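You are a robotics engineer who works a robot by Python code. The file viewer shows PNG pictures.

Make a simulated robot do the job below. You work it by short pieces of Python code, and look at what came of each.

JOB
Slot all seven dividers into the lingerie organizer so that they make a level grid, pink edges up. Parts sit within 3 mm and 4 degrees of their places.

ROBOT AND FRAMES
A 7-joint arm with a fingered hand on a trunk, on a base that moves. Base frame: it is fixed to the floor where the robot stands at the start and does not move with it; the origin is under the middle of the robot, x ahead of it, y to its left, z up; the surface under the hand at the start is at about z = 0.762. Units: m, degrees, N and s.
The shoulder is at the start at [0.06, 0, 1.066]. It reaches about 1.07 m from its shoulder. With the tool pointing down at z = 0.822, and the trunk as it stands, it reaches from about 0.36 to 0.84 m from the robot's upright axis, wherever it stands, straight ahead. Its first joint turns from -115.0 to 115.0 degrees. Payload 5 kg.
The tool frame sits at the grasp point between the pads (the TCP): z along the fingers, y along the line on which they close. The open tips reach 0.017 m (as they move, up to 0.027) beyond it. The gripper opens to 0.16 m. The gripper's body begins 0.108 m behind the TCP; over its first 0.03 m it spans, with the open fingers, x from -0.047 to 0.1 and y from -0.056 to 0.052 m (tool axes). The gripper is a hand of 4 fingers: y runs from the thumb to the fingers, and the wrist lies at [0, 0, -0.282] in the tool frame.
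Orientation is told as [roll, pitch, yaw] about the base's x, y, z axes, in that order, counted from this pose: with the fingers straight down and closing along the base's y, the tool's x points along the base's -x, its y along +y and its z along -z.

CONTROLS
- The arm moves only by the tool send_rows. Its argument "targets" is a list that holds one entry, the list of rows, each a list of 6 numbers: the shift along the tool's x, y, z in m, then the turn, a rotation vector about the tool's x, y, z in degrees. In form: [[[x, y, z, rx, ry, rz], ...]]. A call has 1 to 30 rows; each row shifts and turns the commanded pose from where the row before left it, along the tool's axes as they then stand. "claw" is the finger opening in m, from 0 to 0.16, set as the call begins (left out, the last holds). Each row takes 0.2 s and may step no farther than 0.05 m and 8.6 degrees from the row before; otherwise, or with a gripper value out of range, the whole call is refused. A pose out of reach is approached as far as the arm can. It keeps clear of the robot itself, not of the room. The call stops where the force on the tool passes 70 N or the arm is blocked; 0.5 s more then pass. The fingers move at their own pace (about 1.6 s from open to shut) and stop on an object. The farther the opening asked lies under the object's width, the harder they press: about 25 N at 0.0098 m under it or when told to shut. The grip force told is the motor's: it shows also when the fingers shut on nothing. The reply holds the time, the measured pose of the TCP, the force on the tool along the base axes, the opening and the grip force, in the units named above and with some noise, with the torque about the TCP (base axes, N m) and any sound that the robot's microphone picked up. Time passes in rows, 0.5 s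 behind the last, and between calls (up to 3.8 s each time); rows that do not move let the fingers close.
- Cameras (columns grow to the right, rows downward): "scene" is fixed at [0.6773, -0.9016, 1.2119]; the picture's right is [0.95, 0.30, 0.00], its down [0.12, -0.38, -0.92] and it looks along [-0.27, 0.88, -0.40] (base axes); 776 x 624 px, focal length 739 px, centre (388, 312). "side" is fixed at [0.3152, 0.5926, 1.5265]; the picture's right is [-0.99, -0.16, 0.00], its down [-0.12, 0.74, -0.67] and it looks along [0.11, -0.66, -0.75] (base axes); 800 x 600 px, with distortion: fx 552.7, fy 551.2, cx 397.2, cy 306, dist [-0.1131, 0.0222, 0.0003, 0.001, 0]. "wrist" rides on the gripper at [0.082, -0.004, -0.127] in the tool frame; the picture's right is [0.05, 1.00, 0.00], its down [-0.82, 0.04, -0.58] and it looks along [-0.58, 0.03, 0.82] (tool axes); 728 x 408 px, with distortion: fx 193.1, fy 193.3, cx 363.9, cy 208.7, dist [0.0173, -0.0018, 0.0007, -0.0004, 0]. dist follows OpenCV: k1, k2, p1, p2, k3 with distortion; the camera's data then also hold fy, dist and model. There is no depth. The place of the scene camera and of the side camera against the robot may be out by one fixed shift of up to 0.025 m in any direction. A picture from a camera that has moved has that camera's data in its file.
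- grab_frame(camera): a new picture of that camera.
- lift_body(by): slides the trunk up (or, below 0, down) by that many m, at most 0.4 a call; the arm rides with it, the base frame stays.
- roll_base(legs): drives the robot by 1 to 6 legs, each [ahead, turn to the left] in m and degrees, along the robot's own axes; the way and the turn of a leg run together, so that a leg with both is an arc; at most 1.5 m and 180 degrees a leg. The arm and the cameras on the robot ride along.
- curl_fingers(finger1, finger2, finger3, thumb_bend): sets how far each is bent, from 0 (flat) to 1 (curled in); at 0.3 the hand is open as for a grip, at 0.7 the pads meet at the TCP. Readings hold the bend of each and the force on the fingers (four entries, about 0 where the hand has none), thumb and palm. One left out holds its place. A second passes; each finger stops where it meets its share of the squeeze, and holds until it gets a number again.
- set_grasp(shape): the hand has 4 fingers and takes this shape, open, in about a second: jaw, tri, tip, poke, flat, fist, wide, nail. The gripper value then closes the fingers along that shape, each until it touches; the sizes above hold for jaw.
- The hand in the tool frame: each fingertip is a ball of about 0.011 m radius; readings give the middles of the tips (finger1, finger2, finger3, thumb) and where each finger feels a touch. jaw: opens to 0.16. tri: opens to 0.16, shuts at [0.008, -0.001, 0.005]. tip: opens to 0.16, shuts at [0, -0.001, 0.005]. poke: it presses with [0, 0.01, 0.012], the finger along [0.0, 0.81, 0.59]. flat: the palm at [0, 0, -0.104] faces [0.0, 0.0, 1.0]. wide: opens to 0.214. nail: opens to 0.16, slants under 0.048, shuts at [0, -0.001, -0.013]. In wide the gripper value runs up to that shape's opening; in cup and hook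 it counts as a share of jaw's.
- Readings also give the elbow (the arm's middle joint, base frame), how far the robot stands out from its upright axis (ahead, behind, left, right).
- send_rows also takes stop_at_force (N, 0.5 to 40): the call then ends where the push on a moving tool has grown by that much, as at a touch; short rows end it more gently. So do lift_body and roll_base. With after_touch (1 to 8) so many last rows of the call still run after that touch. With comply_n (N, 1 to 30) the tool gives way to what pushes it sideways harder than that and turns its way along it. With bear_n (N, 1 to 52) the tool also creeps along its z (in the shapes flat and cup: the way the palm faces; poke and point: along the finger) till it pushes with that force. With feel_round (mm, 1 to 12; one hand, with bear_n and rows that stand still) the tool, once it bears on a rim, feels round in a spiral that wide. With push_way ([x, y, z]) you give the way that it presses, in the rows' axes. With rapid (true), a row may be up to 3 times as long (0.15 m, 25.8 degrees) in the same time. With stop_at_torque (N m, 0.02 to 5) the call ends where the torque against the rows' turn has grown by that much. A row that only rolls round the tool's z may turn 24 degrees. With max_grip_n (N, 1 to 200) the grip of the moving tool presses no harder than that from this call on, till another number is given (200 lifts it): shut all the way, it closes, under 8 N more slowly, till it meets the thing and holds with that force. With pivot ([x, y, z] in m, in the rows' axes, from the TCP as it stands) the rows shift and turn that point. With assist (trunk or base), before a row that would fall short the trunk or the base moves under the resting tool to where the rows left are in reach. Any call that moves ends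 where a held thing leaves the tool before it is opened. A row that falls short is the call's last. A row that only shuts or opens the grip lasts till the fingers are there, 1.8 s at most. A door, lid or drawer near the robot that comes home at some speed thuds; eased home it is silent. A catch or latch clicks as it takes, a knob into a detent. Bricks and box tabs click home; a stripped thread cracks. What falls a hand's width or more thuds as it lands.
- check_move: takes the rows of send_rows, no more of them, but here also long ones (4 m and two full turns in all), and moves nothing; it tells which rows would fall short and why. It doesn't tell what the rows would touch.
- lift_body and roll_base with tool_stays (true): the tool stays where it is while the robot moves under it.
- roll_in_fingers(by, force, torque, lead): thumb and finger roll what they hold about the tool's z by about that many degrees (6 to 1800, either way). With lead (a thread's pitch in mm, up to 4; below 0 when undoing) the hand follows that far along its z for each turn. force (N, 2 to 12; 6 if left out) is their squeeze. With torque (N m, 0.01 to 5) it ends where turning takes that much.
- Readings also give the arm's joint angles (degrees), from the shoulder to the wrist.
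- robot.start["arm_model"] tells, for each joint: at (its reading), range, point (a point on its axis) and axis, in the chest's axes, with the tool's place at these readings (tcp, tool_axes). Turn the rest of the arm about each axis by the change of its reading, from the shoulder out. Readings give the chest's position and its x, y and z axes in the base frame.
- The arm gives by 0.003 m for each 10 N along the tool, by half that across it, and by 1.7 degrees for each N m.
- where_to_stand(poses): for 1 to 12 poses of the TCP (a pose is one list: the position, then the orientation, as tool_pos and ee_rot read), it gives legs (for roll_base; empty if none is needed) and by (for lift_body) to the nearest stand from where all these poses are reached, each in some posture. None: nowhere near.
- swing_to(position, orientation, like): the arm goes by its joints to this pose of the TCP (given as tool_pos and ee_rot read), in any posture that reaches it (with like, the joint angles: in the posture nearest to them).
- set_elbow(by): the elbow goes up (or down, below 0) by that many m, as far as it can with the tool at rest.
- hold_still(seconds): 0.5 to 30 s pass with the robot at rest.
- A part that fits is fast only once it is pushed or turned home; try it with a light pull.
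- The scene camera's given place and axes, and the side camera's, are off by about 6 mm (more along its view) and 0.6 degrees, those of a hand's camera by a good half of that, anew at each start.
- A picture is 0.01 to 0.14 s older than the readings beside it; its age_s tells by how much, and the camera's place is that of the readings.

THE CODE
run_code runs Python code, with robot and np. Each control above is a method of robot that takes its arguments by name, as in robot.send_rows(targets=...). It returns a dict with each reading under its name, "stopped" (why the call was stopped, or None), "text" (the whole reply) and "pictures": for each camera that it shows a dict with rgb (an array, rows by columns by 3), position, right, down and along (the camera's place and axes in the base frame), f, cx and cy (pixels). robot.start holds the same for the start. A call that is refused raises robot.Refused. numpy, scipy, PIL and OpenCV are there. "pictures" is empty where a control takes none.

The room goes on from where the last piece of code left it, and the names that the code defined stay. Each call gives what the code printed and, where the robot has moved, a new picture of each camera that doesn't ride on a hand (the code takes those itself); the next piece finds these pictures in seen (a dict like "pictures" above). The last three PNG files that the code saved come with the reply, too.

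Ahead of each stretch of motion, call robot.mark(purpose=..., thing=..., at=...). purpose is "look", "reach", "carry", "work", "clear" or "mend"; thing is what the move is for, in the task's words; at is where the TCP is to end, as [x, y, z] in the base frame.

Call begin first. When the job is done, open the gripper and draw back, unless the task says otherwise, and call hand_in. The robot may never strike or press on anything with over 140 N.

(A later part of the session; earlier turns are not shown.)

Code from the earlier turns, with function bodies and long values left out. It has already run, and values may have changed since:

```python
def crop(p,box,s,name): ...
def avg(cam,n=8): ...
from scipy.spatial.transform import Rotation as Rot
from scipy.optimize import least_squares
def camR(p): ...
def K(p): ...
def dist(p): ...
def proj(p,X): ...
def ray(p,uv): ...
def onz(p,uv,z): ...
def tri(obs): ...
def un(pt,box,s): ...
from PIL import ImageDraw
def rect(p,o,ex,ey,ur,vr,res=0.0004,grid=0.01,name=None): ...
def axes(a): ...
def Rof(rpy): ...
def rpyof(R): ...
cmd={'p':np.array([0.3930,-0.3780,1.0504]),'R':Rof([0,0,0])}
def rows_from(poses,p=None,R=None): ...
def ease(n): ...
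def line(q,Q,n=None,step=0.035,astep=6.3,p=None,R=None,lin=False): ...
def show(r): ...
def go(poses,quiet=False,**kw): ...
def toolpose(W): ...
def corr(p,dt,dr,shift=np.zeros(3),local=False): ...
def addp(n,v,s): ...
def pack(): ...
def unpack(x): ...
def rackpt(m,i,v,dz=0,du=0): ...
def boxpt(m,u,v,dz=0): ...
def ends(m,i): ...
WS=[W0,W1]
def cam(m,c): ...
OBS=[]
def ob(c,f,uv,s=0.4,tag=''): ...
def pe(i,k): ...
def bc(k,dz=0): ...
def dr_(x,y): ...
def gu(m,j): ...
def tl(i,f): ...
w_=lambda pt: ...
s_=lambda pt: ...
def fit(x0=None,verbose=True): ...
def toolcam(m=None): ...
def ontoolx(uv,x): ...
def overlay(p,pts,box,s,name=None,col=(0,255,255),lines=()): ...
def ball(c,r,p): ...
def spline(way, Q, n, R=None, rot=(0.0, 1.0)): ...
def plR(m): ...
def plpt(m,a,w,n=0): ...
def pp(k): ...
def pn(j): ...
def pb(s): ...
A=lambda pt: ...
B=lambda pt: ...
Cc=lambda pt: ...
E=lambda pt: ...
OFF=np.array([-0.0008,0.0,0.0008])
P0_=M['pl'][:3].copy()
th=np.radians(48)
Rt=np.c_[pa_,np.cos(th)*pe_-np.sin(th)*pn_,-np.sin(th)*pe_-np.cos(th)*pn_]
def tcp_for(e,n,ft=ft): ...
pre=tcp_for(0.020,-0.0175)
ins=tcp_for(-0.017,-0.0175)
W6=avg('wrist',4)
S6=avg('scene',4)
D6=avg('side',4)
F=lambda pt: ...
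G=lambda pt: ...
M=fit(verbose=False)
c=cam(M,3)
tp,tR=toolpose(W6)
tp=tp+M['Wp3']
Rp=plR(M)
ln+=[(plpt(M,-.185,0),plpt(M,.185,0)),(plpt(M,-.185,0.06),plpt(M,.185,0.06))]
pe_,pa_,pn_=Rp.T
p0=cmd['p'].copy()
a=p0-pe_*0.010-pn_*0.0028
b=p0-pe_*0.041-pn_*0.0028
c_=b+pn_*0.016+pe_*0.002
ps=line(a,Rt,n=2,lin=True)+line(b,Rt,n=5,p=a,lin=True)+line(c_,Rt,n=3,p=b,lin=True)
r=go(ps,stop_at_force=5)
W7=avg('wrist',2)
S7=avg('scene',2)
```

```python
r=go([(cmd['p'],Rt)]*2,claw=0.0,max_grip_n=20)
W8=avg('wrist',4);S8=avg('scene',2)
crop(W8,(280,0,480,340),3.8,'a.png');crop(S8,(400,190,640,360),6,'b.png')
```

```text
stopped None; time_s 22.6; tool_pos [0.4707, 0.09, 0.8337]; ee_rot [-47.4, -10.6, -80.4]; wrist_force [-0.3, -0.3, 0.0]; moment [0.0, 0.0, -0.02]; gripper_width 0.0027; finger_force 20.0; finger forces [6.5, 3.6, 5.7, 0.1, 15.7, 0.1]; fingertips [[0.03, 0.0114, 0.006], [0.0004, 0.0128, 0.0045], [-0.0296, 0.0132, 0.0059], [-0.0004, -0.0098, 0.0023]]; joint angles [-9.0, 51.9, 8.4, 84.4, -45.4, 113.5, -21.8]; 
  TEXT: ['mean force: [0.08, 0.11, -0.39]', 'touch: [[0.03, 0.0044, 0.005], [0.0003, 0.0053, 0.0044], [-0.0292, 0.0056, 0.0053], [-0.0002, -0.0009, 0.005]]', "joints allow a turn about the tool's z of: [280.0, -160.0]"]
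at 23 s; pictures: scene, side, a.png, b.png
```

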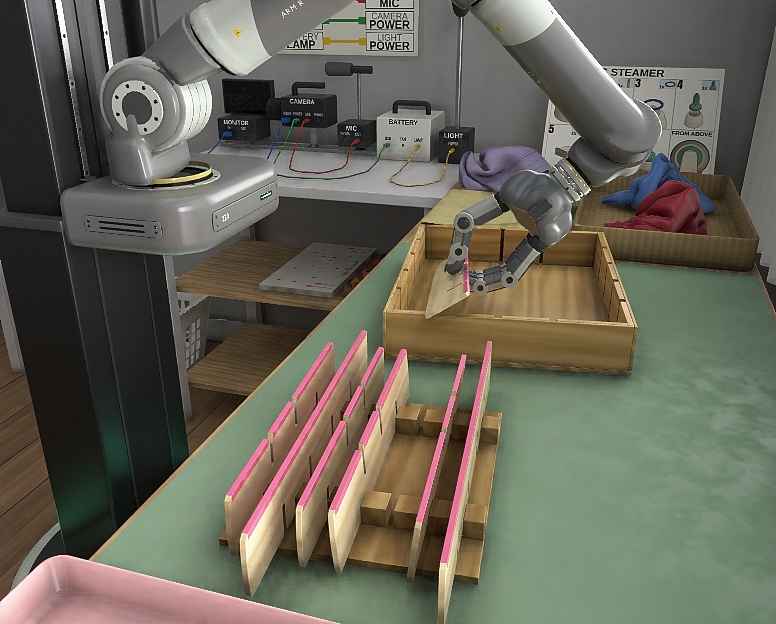

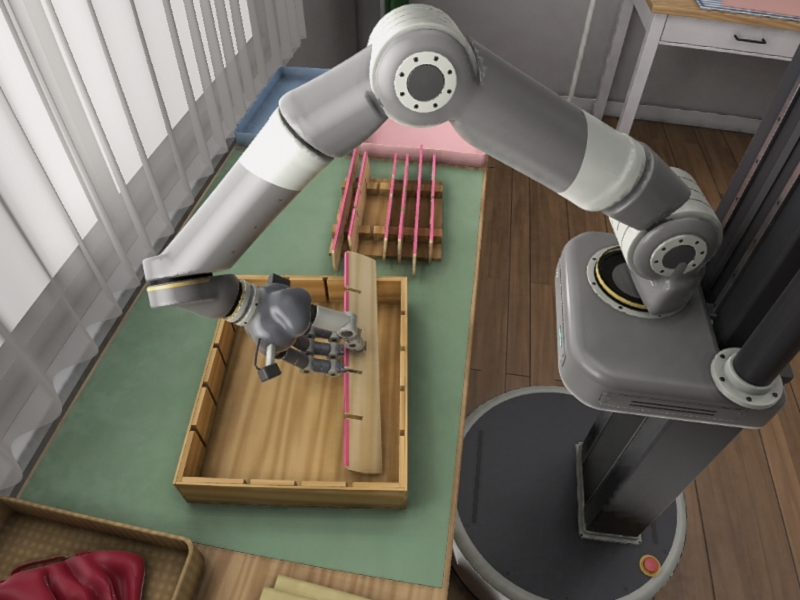

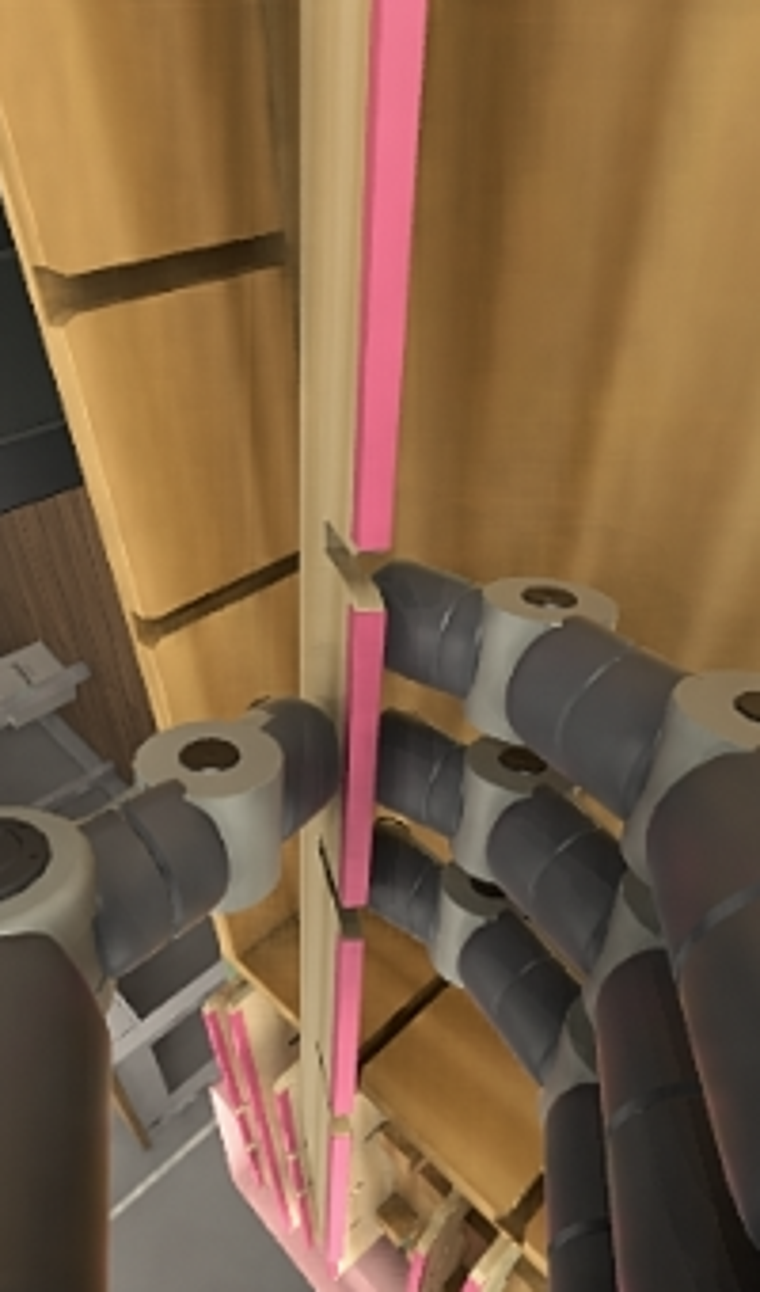

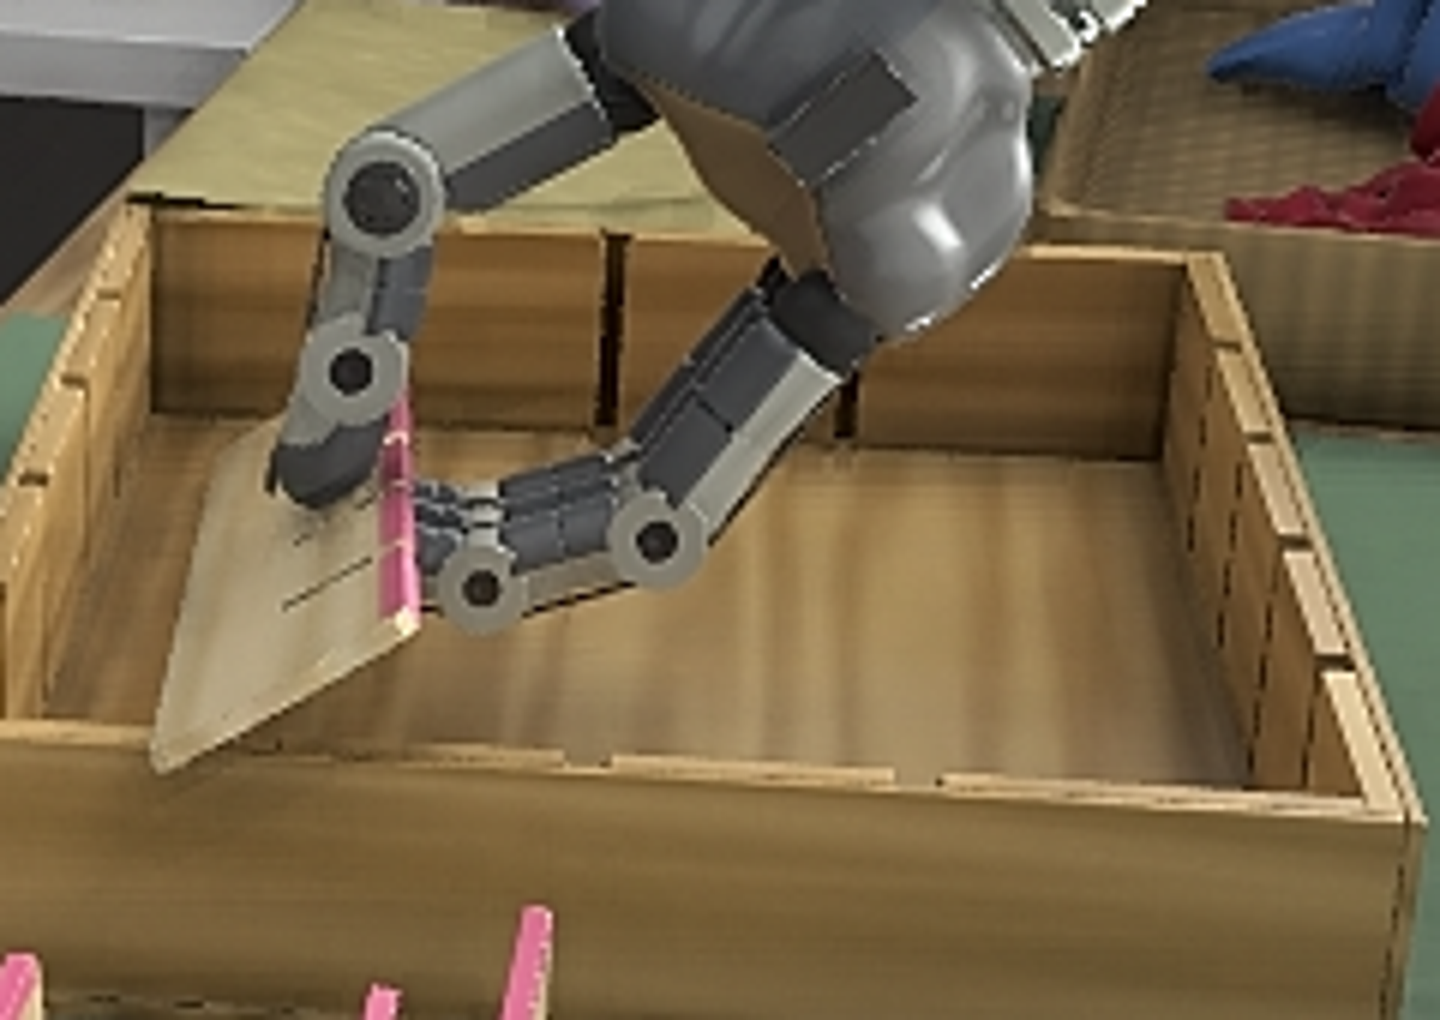

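```python
from scipy.ndimage import map_coordinates, gaussian_filter1d
TC=toolcam()
TH=0.005;HP=0.0052;HH=0.060
def segs(i):
    e=ends(M,i);return [(e[k],e[k+1]) for k in range(0,len(e),2)]
def feat(p,kind):
    a=p['rgb'].astype(float)
    if kind=='pink': return [a[...,2]-a[...,1]]
    return [a[...,0],a[...,1],a[...,2]]
def snap(Fs,uv,n,rng,sign=0,tw=1.5):
    t=np.array([-n[1],n[0]]);s=np.arange(-rng-2,rng+2.01,0.2)
    pts=uv[None,None]+s[:,None,None]*n+np.linspace(-tw,tw,5)[None,:,None]*t
    gs=[gaussian_filter1d(map_coordinates(F_,[pts[...,1],pts[...,0]],order=1,mode='nearest').mean(1),2.5,order=1)/0.2 for F_ in Fs]
    g=sign*gs[0] if sign else np.sqrt(np.mean(np.square(gs),0))
    ok=np.abs(s)<=rng;k=np.argmax(np.where(ok,g,-1e9))
    if g[k]<g[k-1] or g[k]<g[k+1]: return None,0
    d=0.5*(g[k-1]-g[k+1])/(g[k-1]-2*g[k]+g[k+1]-1e-9)
    return uv+n*(s[k]+0.2*d),g[k]
def pose6(x): return x[:3],Rot.from_rotvec(np.radians(x[3:6])).as_matrix()
def inimg(p,uv,m=4): return m<uv[0]<p['rgb'].shape[1]-m and m<uv[1]<p['rgb'].shape[0]-m
def pinkobs(p,o,R,sg,rng,step=0.008,thr=12,endsnap=True):
    """edge observations (local point, measured px, normal) of the pink cap of a plate at pose o,R (x along, y normal, z down)"""
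    Fp=feat(p,'pink');out=[];P=lambda L:proj(p,o+np.atleast_2d(L)@R.T)
    cl=R.T@(p['position']-o)
    for a,b in sg:
        for x in np.linspace(a+0.004,b-0.004,max(2,int((b-a)/step))):
            if ((o+R@[x,0,0])-p['position'])@p['along']<0.03: continue
            u=P([[x,0,0],[x+0.001,0,0]]);t=u[1]-u[0];t/=np.linalg.norm(t);n=np.array([-t[1],t[0]])
            if not inimg(p,u[0]): continue
            cs=np.array([[x,s*TH/2,z] for s in(-1,1) for z in(0,HP)]);d=P(cs)@n
            for k,sg_ in((np.argmin(d),1),(np.argmax(d),-1)):
                q,g=snap(Fp,P(cs[k])[0],n,rng,sg_)
                if q is not None and g>thr and map_coordinates(Fp[0],(q+n*sg_*1.3)[::-1,None],order=1)[0]>8: out.append((cs[k],q,n,'p'))
        if endsnap:
            for x,sg_ in((a,1),(b,-1)):
                if ((o+R@[x,0,0])-p['position'])@p['along']<0.03: continue
                u=P([[x,0,0],[x+0.001,0,0],[x,0.001,0]]);t=u[2]-u[0];t/=np.linalg.norm(t);n=np.array([-t[1],t[0]]);n*=np.sign(n@(u[1]-u[0]))
                if not inimg(p,u[0]): continue
                q,g=snap(Fp,u[0],n,rng,sg_,tw=0.8)
                if q is not None and g>thr and map_coordinates(Fp[0],(q+n*sg_*1.5)[::-1,None],order=1)[0]>8: out.append((np.array([x,0,0]),q,n,'e'))
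    return out
def lineobs(p,o,R,a,b,rng,N=12,thr=4):
    Fs=feat(p,'rgb');out=[];a,b=np.array(a,float),np.array(b,float);P=lambda L:proj(p,o+np.atleast_2d(L)@R.T)
    for L in np.linspace(a,b,N):
        u=P([L,L+(b-a)*1e-3]);t=u[1]-u[0];t/=np.linalg.norm(t);n=np.array([-t[1],t[0]])
        if not inimg(p,u[0]): continue
        q,g=snap(Fs,u[0],n,rng,0,tw=2)
        if q is not None and g>thr: out.append((L,q,n,'l'))
    return out
def fitobs(views,x0,sig,man=()):
    # views: list of (cam,obs)
    def res(x):
        o,R=pose6(x);out=[(x-x0)/sig]
        for p,ob_ in views:
            if not ob_: continue
            uv=proj(p,o+np.array([e[0] for e in ob_])@R.T)
            out.append(np.sum((uv-np.array([e[1] for e in ob_]))*np.array([e[2] for e in ob_]),1)/np.array([{'p':0.5,'e':0.3,'l':0.5}[e[3]] for e in ob_]))
        for p,L,uv in man: out.append((proj(p,o+R@np.array(L))[0]-uv)/0.5)
        return np.concatenate(out)
    s=least_squares(res,x0,x_scale=sig,loss='cauchy',f_scale=1.5);C=np.linalg.inv(s.jac.T@s.jac)
    return s.x,np.sqrt(np.diag(C)),np.sqrt(np.median(s.fun[6:]**2))
def wcam(W):
    q=dict(TC);q['rgb']=W['rgb'];return q
def platelines(o,R,i,sg=None):
    L=ends(M,i)[-1]+0.002;ln=[]
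    for s in(-1,1):
        ln+=[([-L,s*TH/2,0],[L,s*TH/2,0]),([-L+.003,s*TH/2,HH],[L-.003,s*TH/2,HH])]
        ln+=[([e*L,s*TH/2,0],[e*(L-.002),s*TH/2,HH]) for e in(-1,1)]
    ln+=[([x,-TH/2,0],[x,TH/2,0]) for ab in (sg or segs(i)) for x in ab]
    return [(o+R@np.array(a),o+R@np.array(b)) for a,b in ln]
SIG=np.array([.005,.005,.01,8,4,4])
def inhand(W,i,x0,sg=None,name='a.png',box=(300,0,440,340),s=3.8,rngs=(4,2.5,1.5),extra=()):
    q=wcam(W);x=np.array(x0,float);sg=sg or segs(i)
    for rng in rngs:
        o,R=pose6(x);ob_=pinkobs(q,o,R,sg,rng)
        cy=(R.T@(q['position']-o))[1]
        if abs(cy)>0.0055: ob_+=lineobs(q,o,R,[0.045,np.sign(cy)*TH/2,HH],[0.12,np.sign(cy)*TH/2,HH],rng)
        x,sd,md=fitobs([(q,ob_)],x,SIG,extra)
    print('in hand',x,'sd',sd,'med',round(md,2),len(ob_))
    if name:
        im=overlay(q,[],box,s,lines=platelines(*pose6(x),i,sg));d=ImageDraw.Draw(im)
        for e in ob_:
            u,v=(e[1]+0.5-np.array(box[:2]))*s;d.ellipse([u-1.5,v-1.5,u+1.5,v+1.5],fill=(255,255,0))
        im.save(name)
    return x
Hh=lambda pt:un(pt,(280,0),3.8);e5=ends(M,5);q=wcam(W8)
man=[(q,[e5[k],0,0],Hh(pt)) for k,pt in [(6,(375,549)),(5,(369,611)),(4,(358,905)),(3,(351,938)),(2,(345,1113)),(1,(341,1133)),(0,(335,1273))]]+[(q,[a,-TH/2,0.030],Hh(pt)) for a,pt in [(0.037,(326,533)),(-0.037,(320,850)),(-0.111,(317,1044))]]
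x,sd,md=fitobs([],np.array([0,0.003,-0.012,7,0,0.]),SIG,man);print(x,sd,md)
X8=inhand(W8,5,x)
```

```text
[ 0.0043  0.0043 -0.0097  9.3526 -1.9704 -1.6488] [0.0004 0.0002 0.0009 0.6851 0.4605 0.1467] 0.5453889007391002
in hand [ 0.0044  0.0044 -0.0105 10.2392 -1.7574 -1.6813] sd [0.0004 0.0001 0.0007 0.1894 0.3404 0.0726] med 0.16 64
at 23 s; pictures: a.png
```

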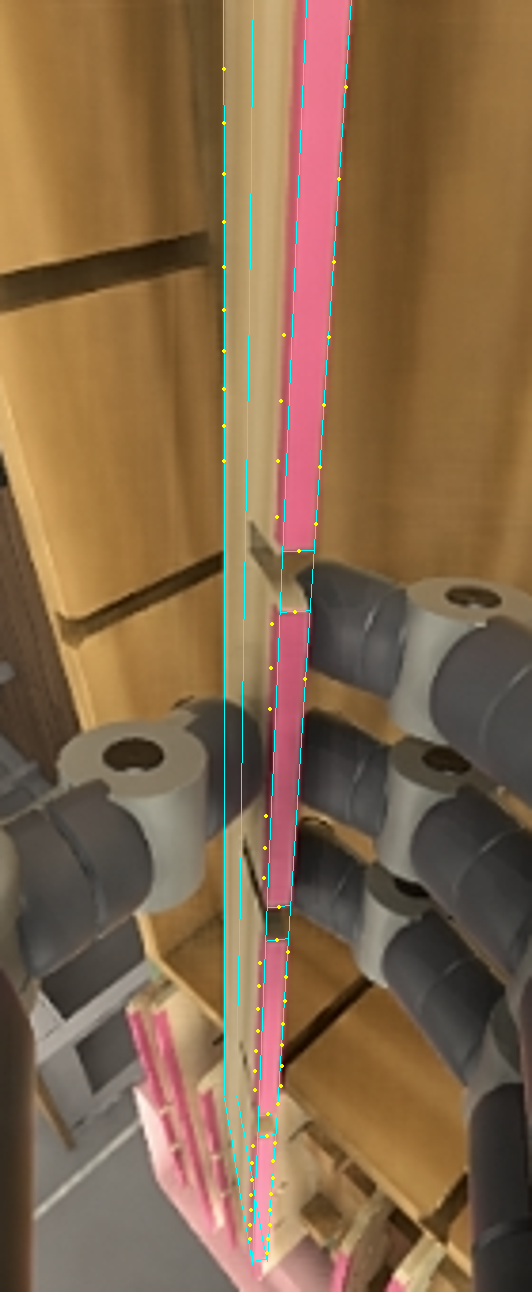

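```python
def slotpose(kind,j,dz,flip=False):
    ex,ey=axes(M['box'][2]);dn=np.array([0,0,-1.])
    if kind=='L': o=boxpt(M,gu(M,j),0,dz);X=ey
    else: o=boxpt(M,0,(j-1.5)*M['nl'][0],dz);X=-ex
    if flip:X=-X
    return o,np.c_[X,np.cross(dn,X),dn]
def toolfor(o,R,xin):
    t,Q=pose6(xin);Rt_=R@Q.T;return o-Rt_@t,Rt_
OFF=np.array([-0.001,0.0,0.001])
o,R=slotpose('L',0,0.072);tp,tR=toolfor(o,R,X8);tp=tp+OFF
p0=cmd['p'].copy()
ps=spline([p0+[0,0,0.05],[tp[0],tp[1]-0.012,tp[2]+0.016],tp],tR,16,rot=(0.12,0.8))
t,Q=pose6(X8);ex,ey=axes(M['box'][2])
for p,R_ in ps:
    oo=p-OFF+R_@t;RR=R_@Q;e=[oo+RR@[a,0,HH] for a in(-0.186,0.186)]
    uv=[np.array([(x-boxpt(M,0,0))@ex,(x-boxpt(M,0,0))@ey,x[2]-M['box'][3]]) for x in e]
    s=(-0.186-uv[0][1])/(uv[1][1]-uv[0][1]);print(uv[0],uv[1],round((uv[0]+s*(uv[1]-uv[0]))[2],4))
print(robot.check_move(targets=[rows_from(ps)])['text'][:40],rpyof(tR))
```

```text
[-0.0988 -0.2227  0.0093] [-0.1207  0.1429 -0.0557] 0.0028
[-0.0988 -0.2227  0.0127] [-0.1204  0.143  -0.0521] 0.0062
[-0.0985 -0.2228  0.0135] [-0.1168  0.1436 -0.0481] 0.0073
[-0.0978 -0.2228  0.0145] [-0.1123  0.1444 -0.0428] 0.0087
[-0.0964 -0.2228  0.0157] [-0.1069  0.1454 -0.0362] 0.0105
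[-0.0942 -0.2226  0.0172] [-0.1009  0.1466 -0.0282] 0.0127
[-0.0915 -0.2218  0.0192] [-0.0949  0.1482 -0.019 ] 0.0155
[-0.0891 -0.2193  0.0214] [-0.0901  0.1515 -0.0091] 0.0187
[-0.0873 -0.215   0.0233] [-0.0868  0.1563  0.0005] 0.0215
[-0.086  -0.2095  0.0248] [-0.0849  0.1622  0.0093] 0.0238
[-0.0849 -0.2041  0.0265] [-0.0838  0.1678  0.0175] 0.0261
[-0.0835 -0.1976  0.0262] [-0.0829  0.1744  0.0227] 0.0261
[-0.0809 -0.1925  0.0207] [-0.0809  0.1795  0.0207] 0.0207
[-0.0805 -0.1895  0.0167] [-0.0805  0.1825  0.0167] 0.0167
[-0.0802 -0.1873  0.0138] [-0.0802  0.1847  0.0138] 0.0138
[-0.08  -0.186  0.012] [-0.08   0.186  0.012] 0.012
every row is in reach
fingertips at the  [ 10.2156   1.8977 -82.891 ]
at 23 s; pictures: scene, side
```

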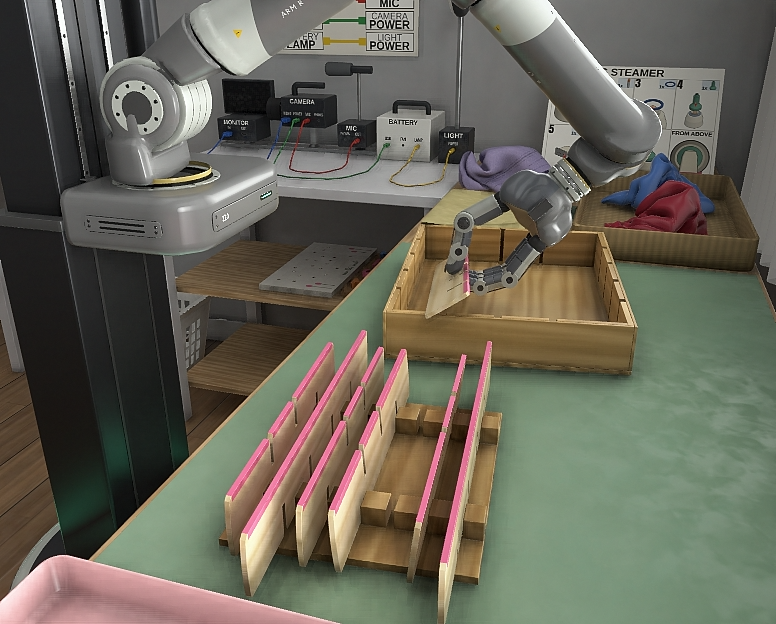

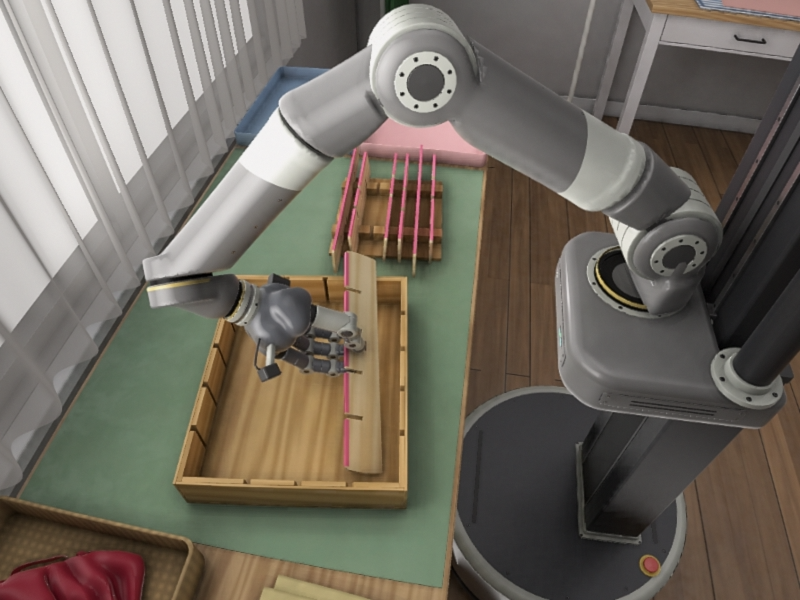

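```python
robot.mark(purpose='carry',thing='long divider with the top notches',at=[float(tp[0]),float(tp[1]),float(tp[2]-0.07)])
r=go(ps)
W9=avg('wrist',6);S9=avg('scene',6);D9=avg('side',6)
X9=inhand(W9,5,X8)
crop(S9,(390,190,520,340),8,'b.png');crop(D9,(310,230,420,510),4.5,'c.png')
```

```text
stopped None; time_s 26.1; tool_pos [0.4517, 0.1206, 0.8912]; ee_rot [10.3, 1.8, -83.0]; wrist_force [0.2, 0.0, -1.3]; moment [0.03, -0.02, 0.03]; gripper_width 0.0021; finger_force 19.7; finger forces [6.8, 3.7, 6.7, 0.1, 17.1, 0.0]; fingertips [[0.0297, 0.0104, 0.006], [0.0004, 0.0128, 0.0045], [-0.0296, 0.0132, 0.0059], [-0.0004, -0.0098, 0.0023]]; joint angles [-2.2, 6.0, 15.5, 134.8, -12.3, 33.7, 5.1]; 
  TEXT: ['touch: [[0.0294, 0.0036, 0.0057], [-0.0004, 0.0039, 0.0036], [-0.0286, 0.0048, 0.0051], [0.0004, -0.0009, 0.0054]]', "joints allow a turn about the tool's z of: [170.0, -220.0]"]
in hand [ 0.0037  0.0044 -0.0089  9.9215 -2.3258 -1.8576] sd [0.0005 0.0001 0.001  0.2207 0.3474 0.0786] med 0.4 63
at 26 s; pictures: scene, side, a.png, b.png, c.png
```

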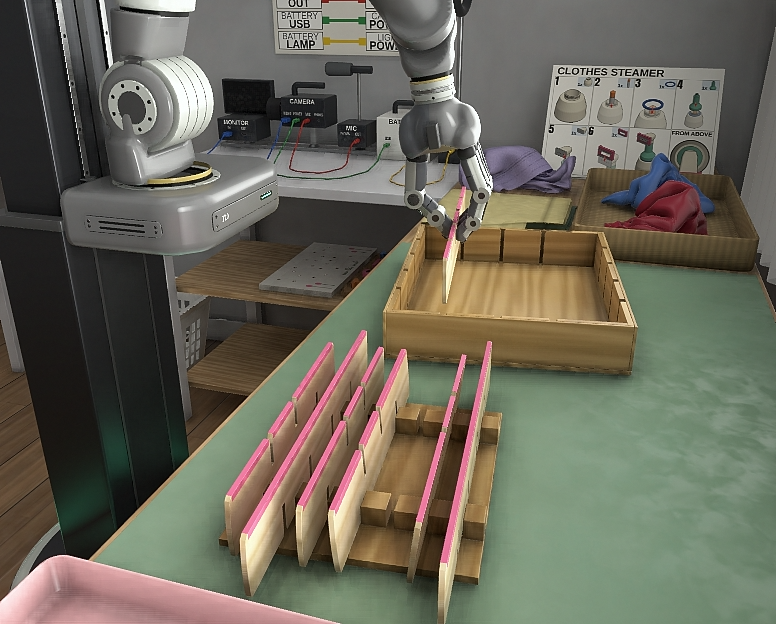

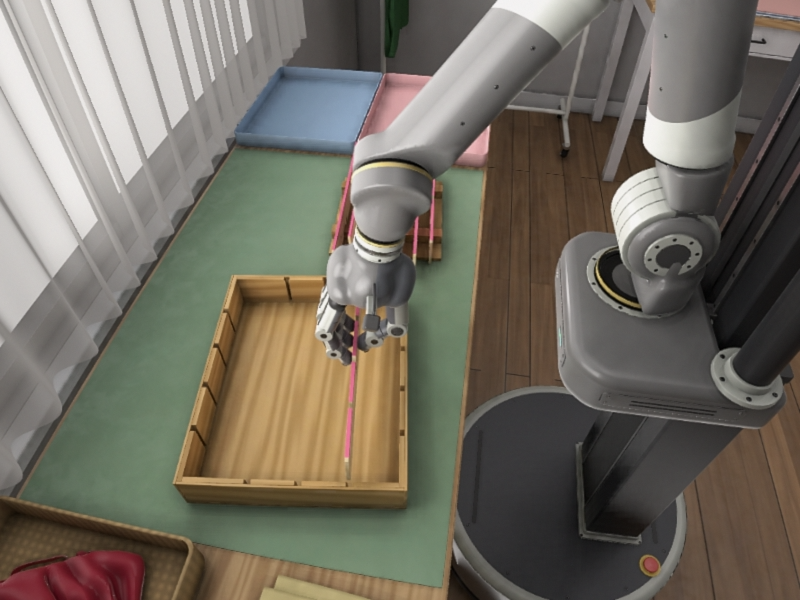

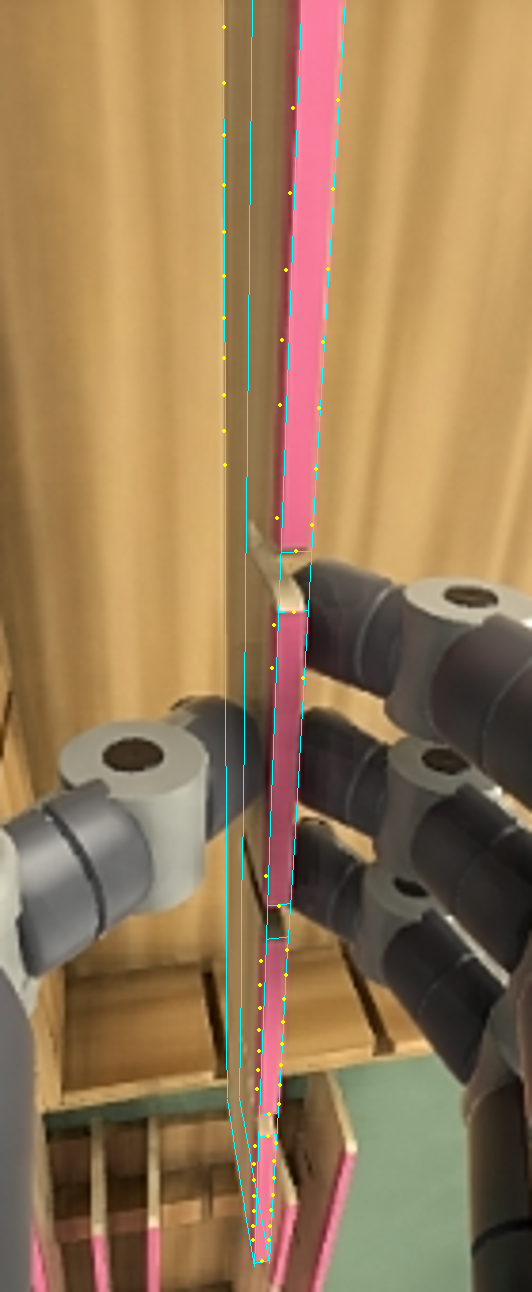

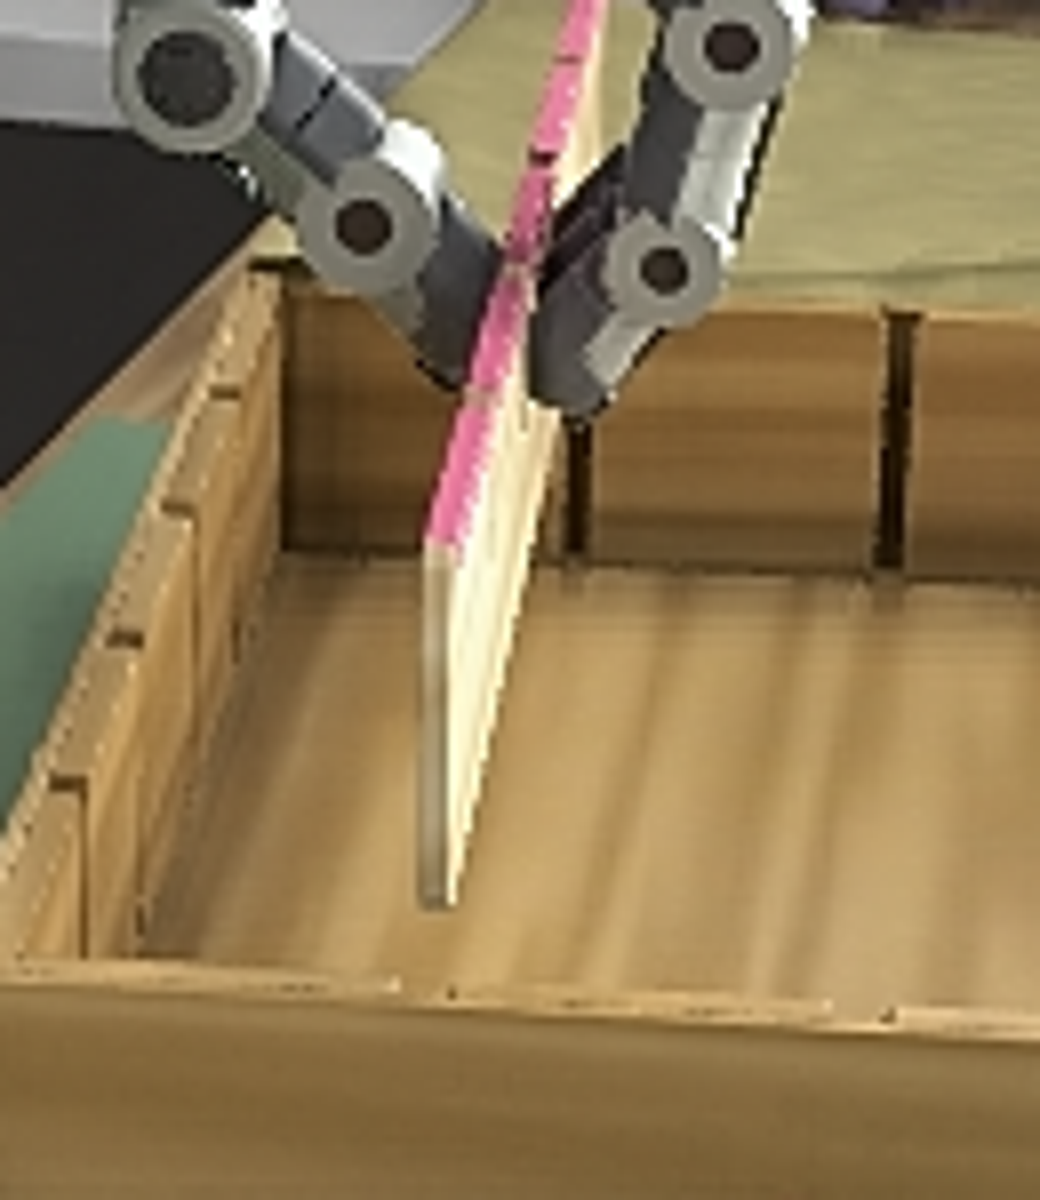

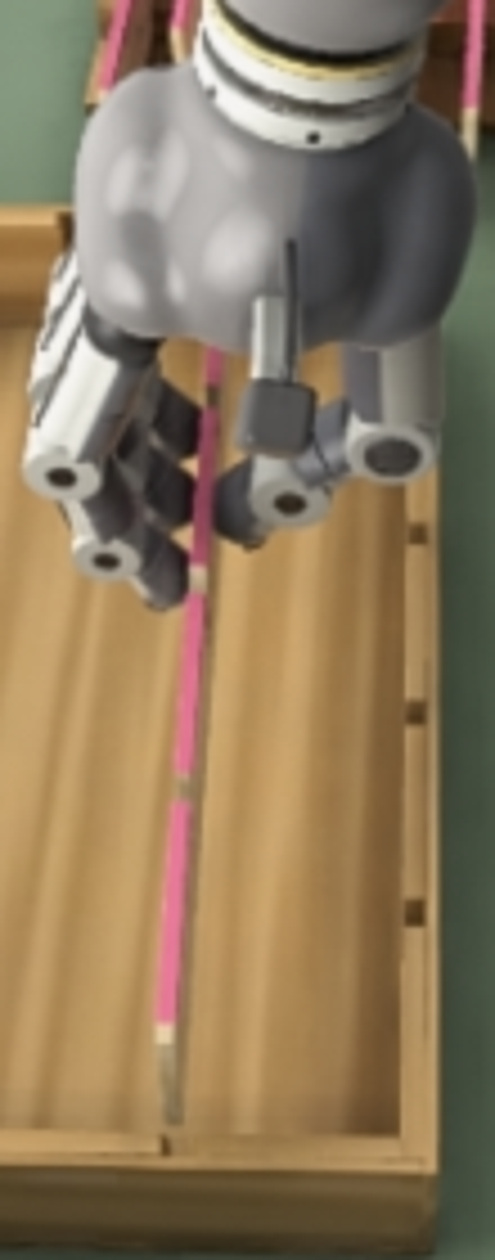

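```python
def fixedcam(c,P):
    q=cam(M,c);q['rgb']=P['rgb'];return q
def wworld(W): return corr(W,M['Wt'],M['Wr'])
def boxframe():
    ex,ey=axes(M['box'][2]);return boxpt(M,0,0),np.c_[ex,ey,[0,0,1.]]
def worldfit(i,S,D,W,o0,R0_,sg=None,rngs=(2.5,1.5,1.2),lines=(),usew=True):
    sg=sg or segs(i);cs=[fixedcam('S',S),fixedcam('D',D)];cw=wworld(W) if usew else None
    x=np.zeros(9);sig=np.array([.003,.003,.003,2,1.5,1,.0008,.0008,.0008])
    def po(x): return o0+R0_@x[:3],R0_@Rot.from_rotvec(np.radians(x[3:6])).as_matrix()
    for rng in rngs:
        o,R=po(x);V=[]
        for k,c in enumerate(cs):
            ob_=pinkobs(c,o,R,sg,rng,step=0.012)
            for kk,a,b in lines:
                if kk==k: ob_+=lineobs(c,o,R,a,b,rng,N=8)
            V.append((c,ob_,0))
        if usew:
            ob_=pinkobs(cw,o+x[6:],R,sg,rng*1.6);cy=(R.T@(cw['position']-o))[1]
            if abs(cy)>0.0055: ob_+=lineobs(cw,o+x[6:],R,[0.045,np.sign(cy)*TH/2,HH],[0.12,np.sign(cy)*TH/2,HH],rng*1.6)
            V.append((cw,ob_,1))
        def res(x):
            o,R=po(x);out=[x/sig]
            for p,ob_,w in V:
                if not ob_: continue
                uv=proj(p,o+w*x[6:]+np.array([e[0] for e in ob_])@R.T)
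                out.append(np.sum((uv-np.array([e[1] for e in ob_]))*np.array([e[2] for e in ob_]),1)/np.array([{'p':0.6,'e':0.4,'l':0.5}[e[3]] for e in ob_]))
            return np.concatenate(out)
        s=least_squares(res,x,x_scale=sig,loss='cauchy',f_scale=1.5);x=s.x
    print('world fit',x,[len(v[1]) for v in V],'med',np.sqrt(np.median(s.fun[9:]**2)).round(2))
    return po(x)
def report(i,o,R):
    b,B=boxframe();L=ends(M,i)[-1]
    for z in(0,HH): print('top' if z==0 else 'bot',[np.round(1000*B.T@(o+R@[a,0,z]-b),1) for a in(-L,0,L)])
tp9,tR9=toolpose(W9);t,Q=pose6(X9);o,R=tp9+tR9@t,tR9@Q
print('by wrist');report(5,o,R)
ls=[(0,[-0.15,TH/2,HH],[0.05,TH/2,HH]),(0,[-0.188,-TH/2,0.008],[-0.187,-TH/2,0.045])]
o2,R2=worldfit(5,S9,D9,W9,o,R,lines=ls);report(5,o2,R2);print('slot u',gu(M,0))
def groovelines():
    ln=[];gl,gs=M['gl'];gd=M['gd'][0];gm=M['gm'][0];bp=lambda u,v,z=0:boxpt(M,u,v,z)
    for s in(-1,1):
        for j in range(3):
            u=gu(M,j);c=[(u-gm,s*(gl-gd)),(u-gm,s*(gl+gd)),(u+gm,s*(gl+gd)),(u+gm,s*(gl-gd))];ln+=[(bp(*c[k]),bp(*c[k+1])) for k in range(3)]
            ln+=[(bp(u+t*0.0028,s*(gl-gd),-0.006),bp(u+t*0.0028,s*(gl-gd),-0.056)) for t in(-1,1)]
        for j in range(4):
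            v=(j-1.5)*M['nl'][0];c=[(s*(gs-gd),v-gm),(s*(gs+gd),v-gm),(s*(gs+gd),v+gm),(s*(gs-gd),v+gm)];ln+=[(bp(*c[k]),bp(*c[k+1])) for k in range(3)]
            ln+=[(bp(s*(gs-gd),v+t*0.0028,-0.006),bp(s*(gs-gd),v+t*0.0028,-0.056)) for t in(-1,1)]
    return ln
overlay(fixedcam('S',S9),[],(390,180,520,340),8,'a.png',lines=platelines(o2,R2,5)+groovelines())
overlay(fixedcam('D',D9),[],(280,380,420,510),8,'b.png',lines=platelines(o2,R2,5)+groovelines())
overlay(wworld(W9),[],(280,200,440,340),8,'c.png',lines=groovelines())
```

```text
by wrist
top [array([ -80.4, -187.5,   74.7]), array([-80.4,  -2. ,  72.1]), array([-80.3, 183.5,  69.6])]
bot [array([ -79.9, -188.3,   14.7]), array([-79.9,  -2.8,  12.1]), array([-79.9, 182.7,   9.6])]
world fit [ 0.0018 -0.0004 -0.0005 -0.3252  0.6018 -0.1689  0.0001 -0.0011  0.0012] [56, 26, 63] med 0.31
top [array([ -80.2, -185.6,   73.2]), array([-80.7,  -0.1,  72.6]), array([-81.3, 185.4,  72. ])]
bot [array([ -79.4, -185.8,   13.2]), array([-79.9,  -0.3,  12.6]), array([-80.5, 185.2,  12. ])]
slot u -0.07995660659277502
at 26 s; pictures: a.png, b.png, c.png
```

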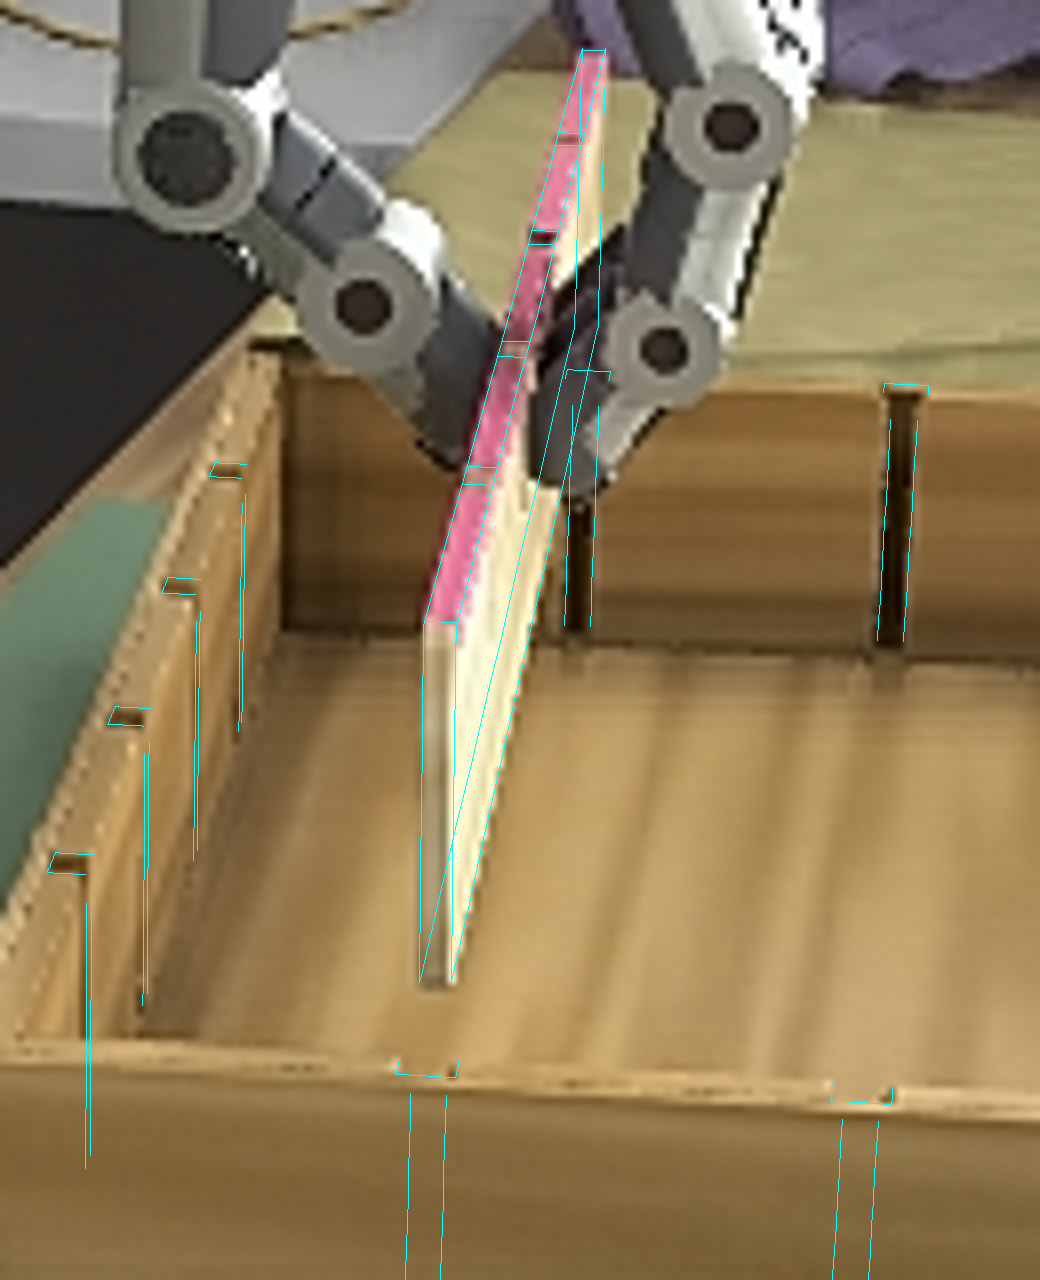

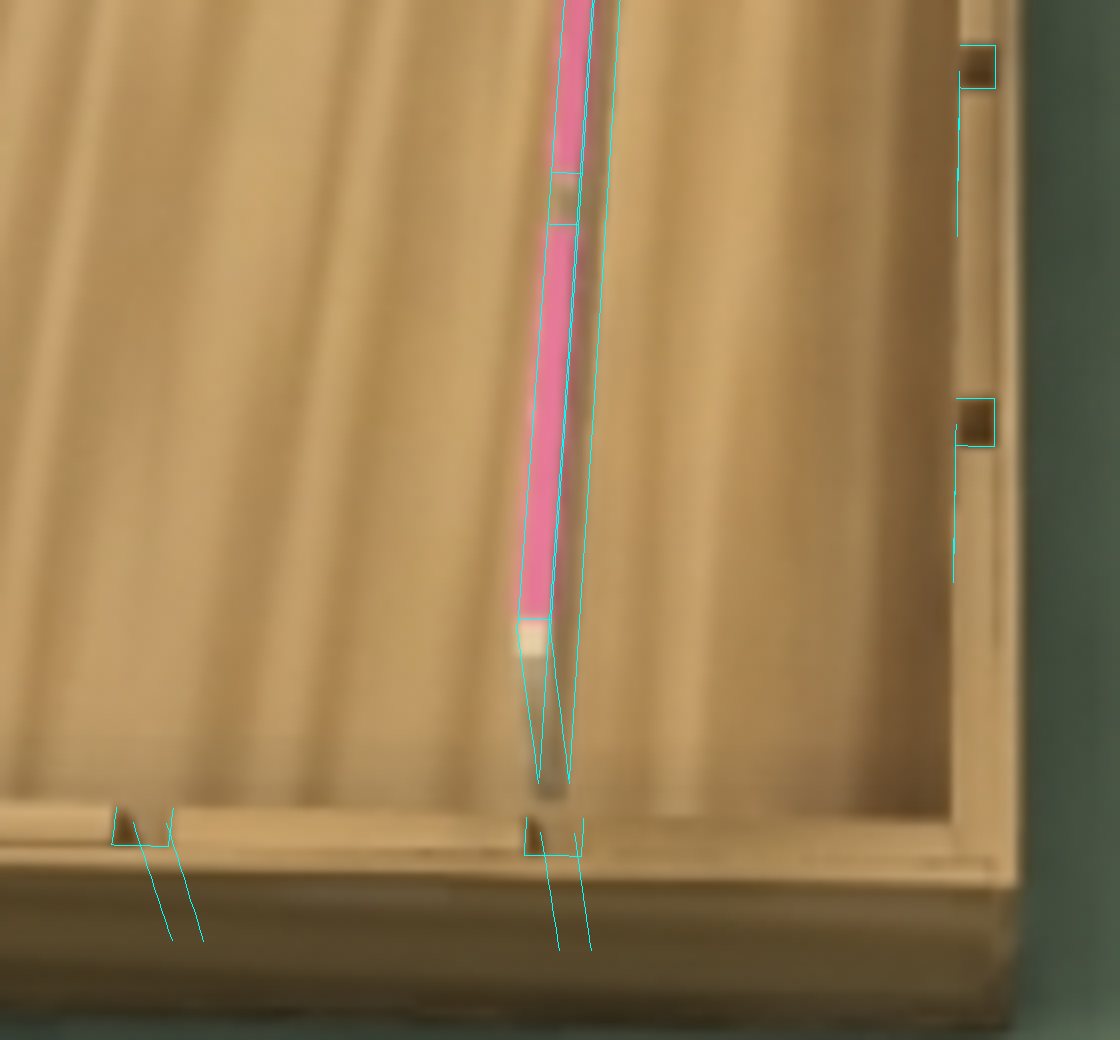

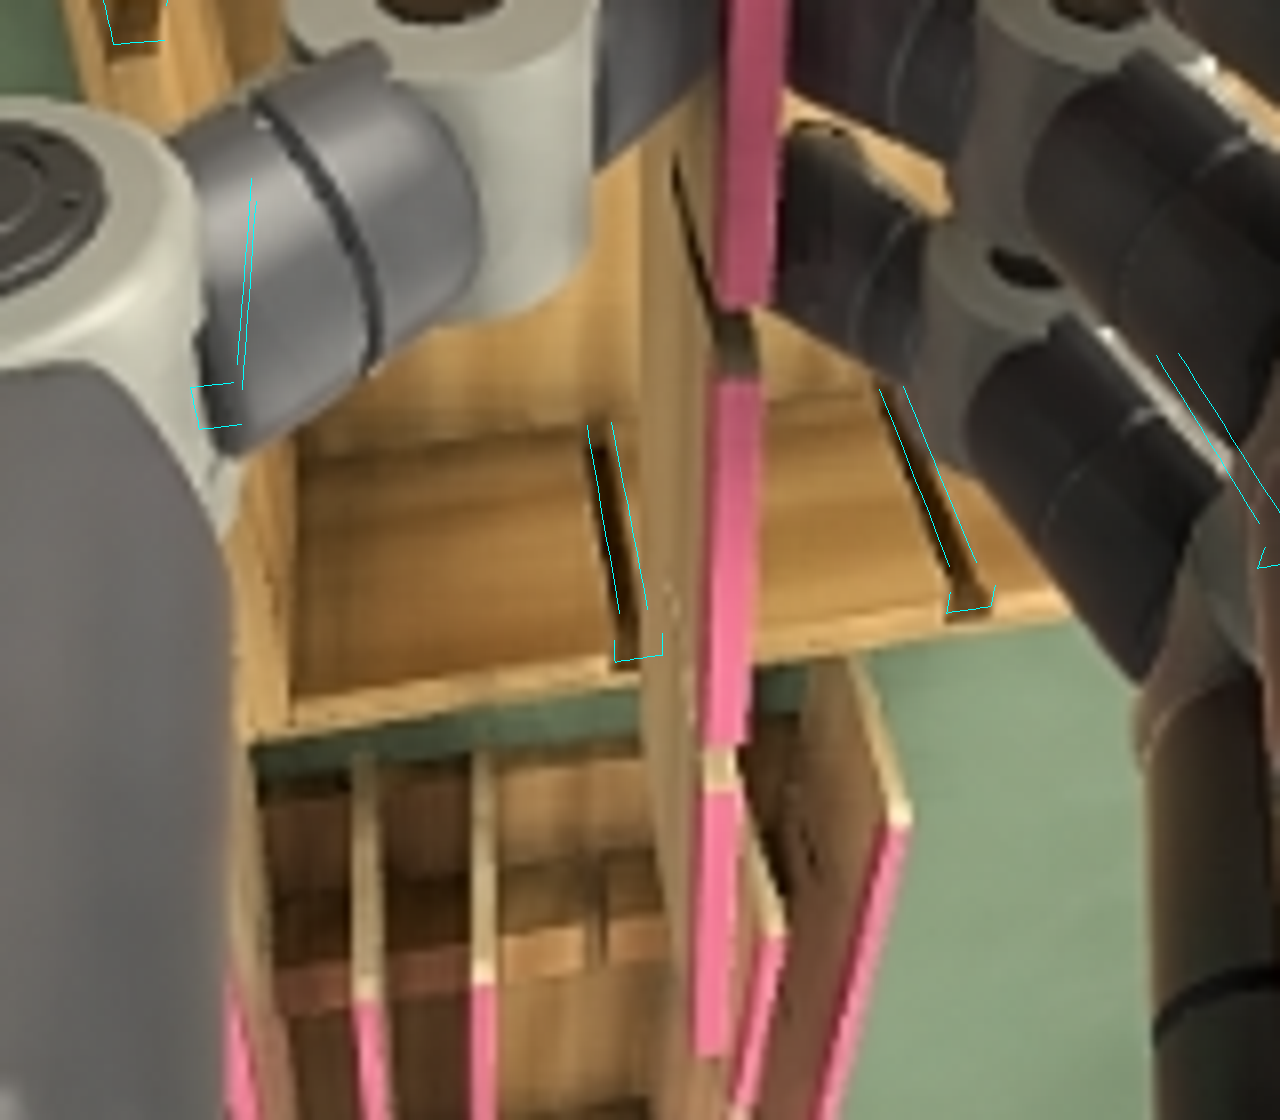

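```python
def shifted(o,R,od,Rd):
    # commanded tool pose that takes the plate from (o,R) to (od,Rd)
    dR=Rd@R.T;return od+dR@(cmd['p']-o),dR@cmd['R']
od,Rd=slotpose('L',0,0.064);a,Ra=shifted(o2,R2,od,Rd)
b=a-[0,0,0.065]
ps=line(a,Ra,n=2,lin=True)+line(b,Ra,n=13,p=a,R=Ra,lin=True)
r=go(ps,stop_at_force=5)
W10=avg('wrist',4);S10=avg('scene',4);D10=avg('side',4)
X10=inhand(W10,5,X9,name=None)
tp,tR=toolpose(W10);t,Q=pose6(X10);o,R=worldfit(5,S10,D10,W10,tp+tR@t,tR@Q);report(5,o,R)
crop(S10,(380,200,540,360),7,'b.png');crop(D10,(310,250,420,510),4.5,'c.png');crop(W10,(240,0,520,340),3.3,'a.png')
```

```text
stopped stopped in row 15: the force on the tool changed by as much as was asked; the commanded pose now lies on the row's line, as far along as the tool got; time_s 29.9; tool_pos [0.4529, 0.1208, 0.8195]; ee_rot [9.3, 2.0, -83.1]; wrist_force [-1.3, 0.7, 0.7]; moment [0.05, 0.06, 0.02]; gripper_width 0.0019; finger_force 19.8; finger forces [6.7, 3.7, 7.3, 0.0, 18.1, 0.1]; fingertips [[0.0297, 0.0104, 0.006], [0.0004, 0.0128, 0.0045], [-0.0296, 0.0132, 0.0059], [-0.0002, -0.0111, 0.004]]; joint angles [-5.4, 16.5, 12.2, 136.1, -15.2, 21.4, 13.7]; 
  TEXT: ['touch: [[0.0304, 0.0031, 0.0053], [0.0, 0.0036, 0.0034], [-0.0283, 0.0047, 0.0056], [0.0, -0.0007, 0.0053]]', "joints allow a turn about the tool's z of: [250.0, -230.0]", "stopped in row 15: the force on the tool changed by as much as was asked; the commanded pose now lies on the row's line, as far along as the tool got"]
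in hand [ 0.0035  0.0044 -0.0085  9.8471 -2.6918 -1.7418] sd [0.0005 0.0001 0.0011 0.2134 0.3373 0.0743] med 0.38 61
world fit [ 0.0017 -0.0004 -0.001  -0.1881  0.708  -0.1238  0.0001 -0.0007  0.001 ] [42, 26, 61] med 0.43
top [array([ -80.1, -186.5,    0.9]), array([-80.1,  -1. ,   0.2]), array([-80.2, 184.6,  -0.5])]
bot [array([ -80.4, -186.7,  -59.1]), array([-80.5,  -1.2, -59.8]), array([-80.5, 184.3, -60.5])]
at 30 s; pictures: scene, side, b.png, c.png, a.png
```

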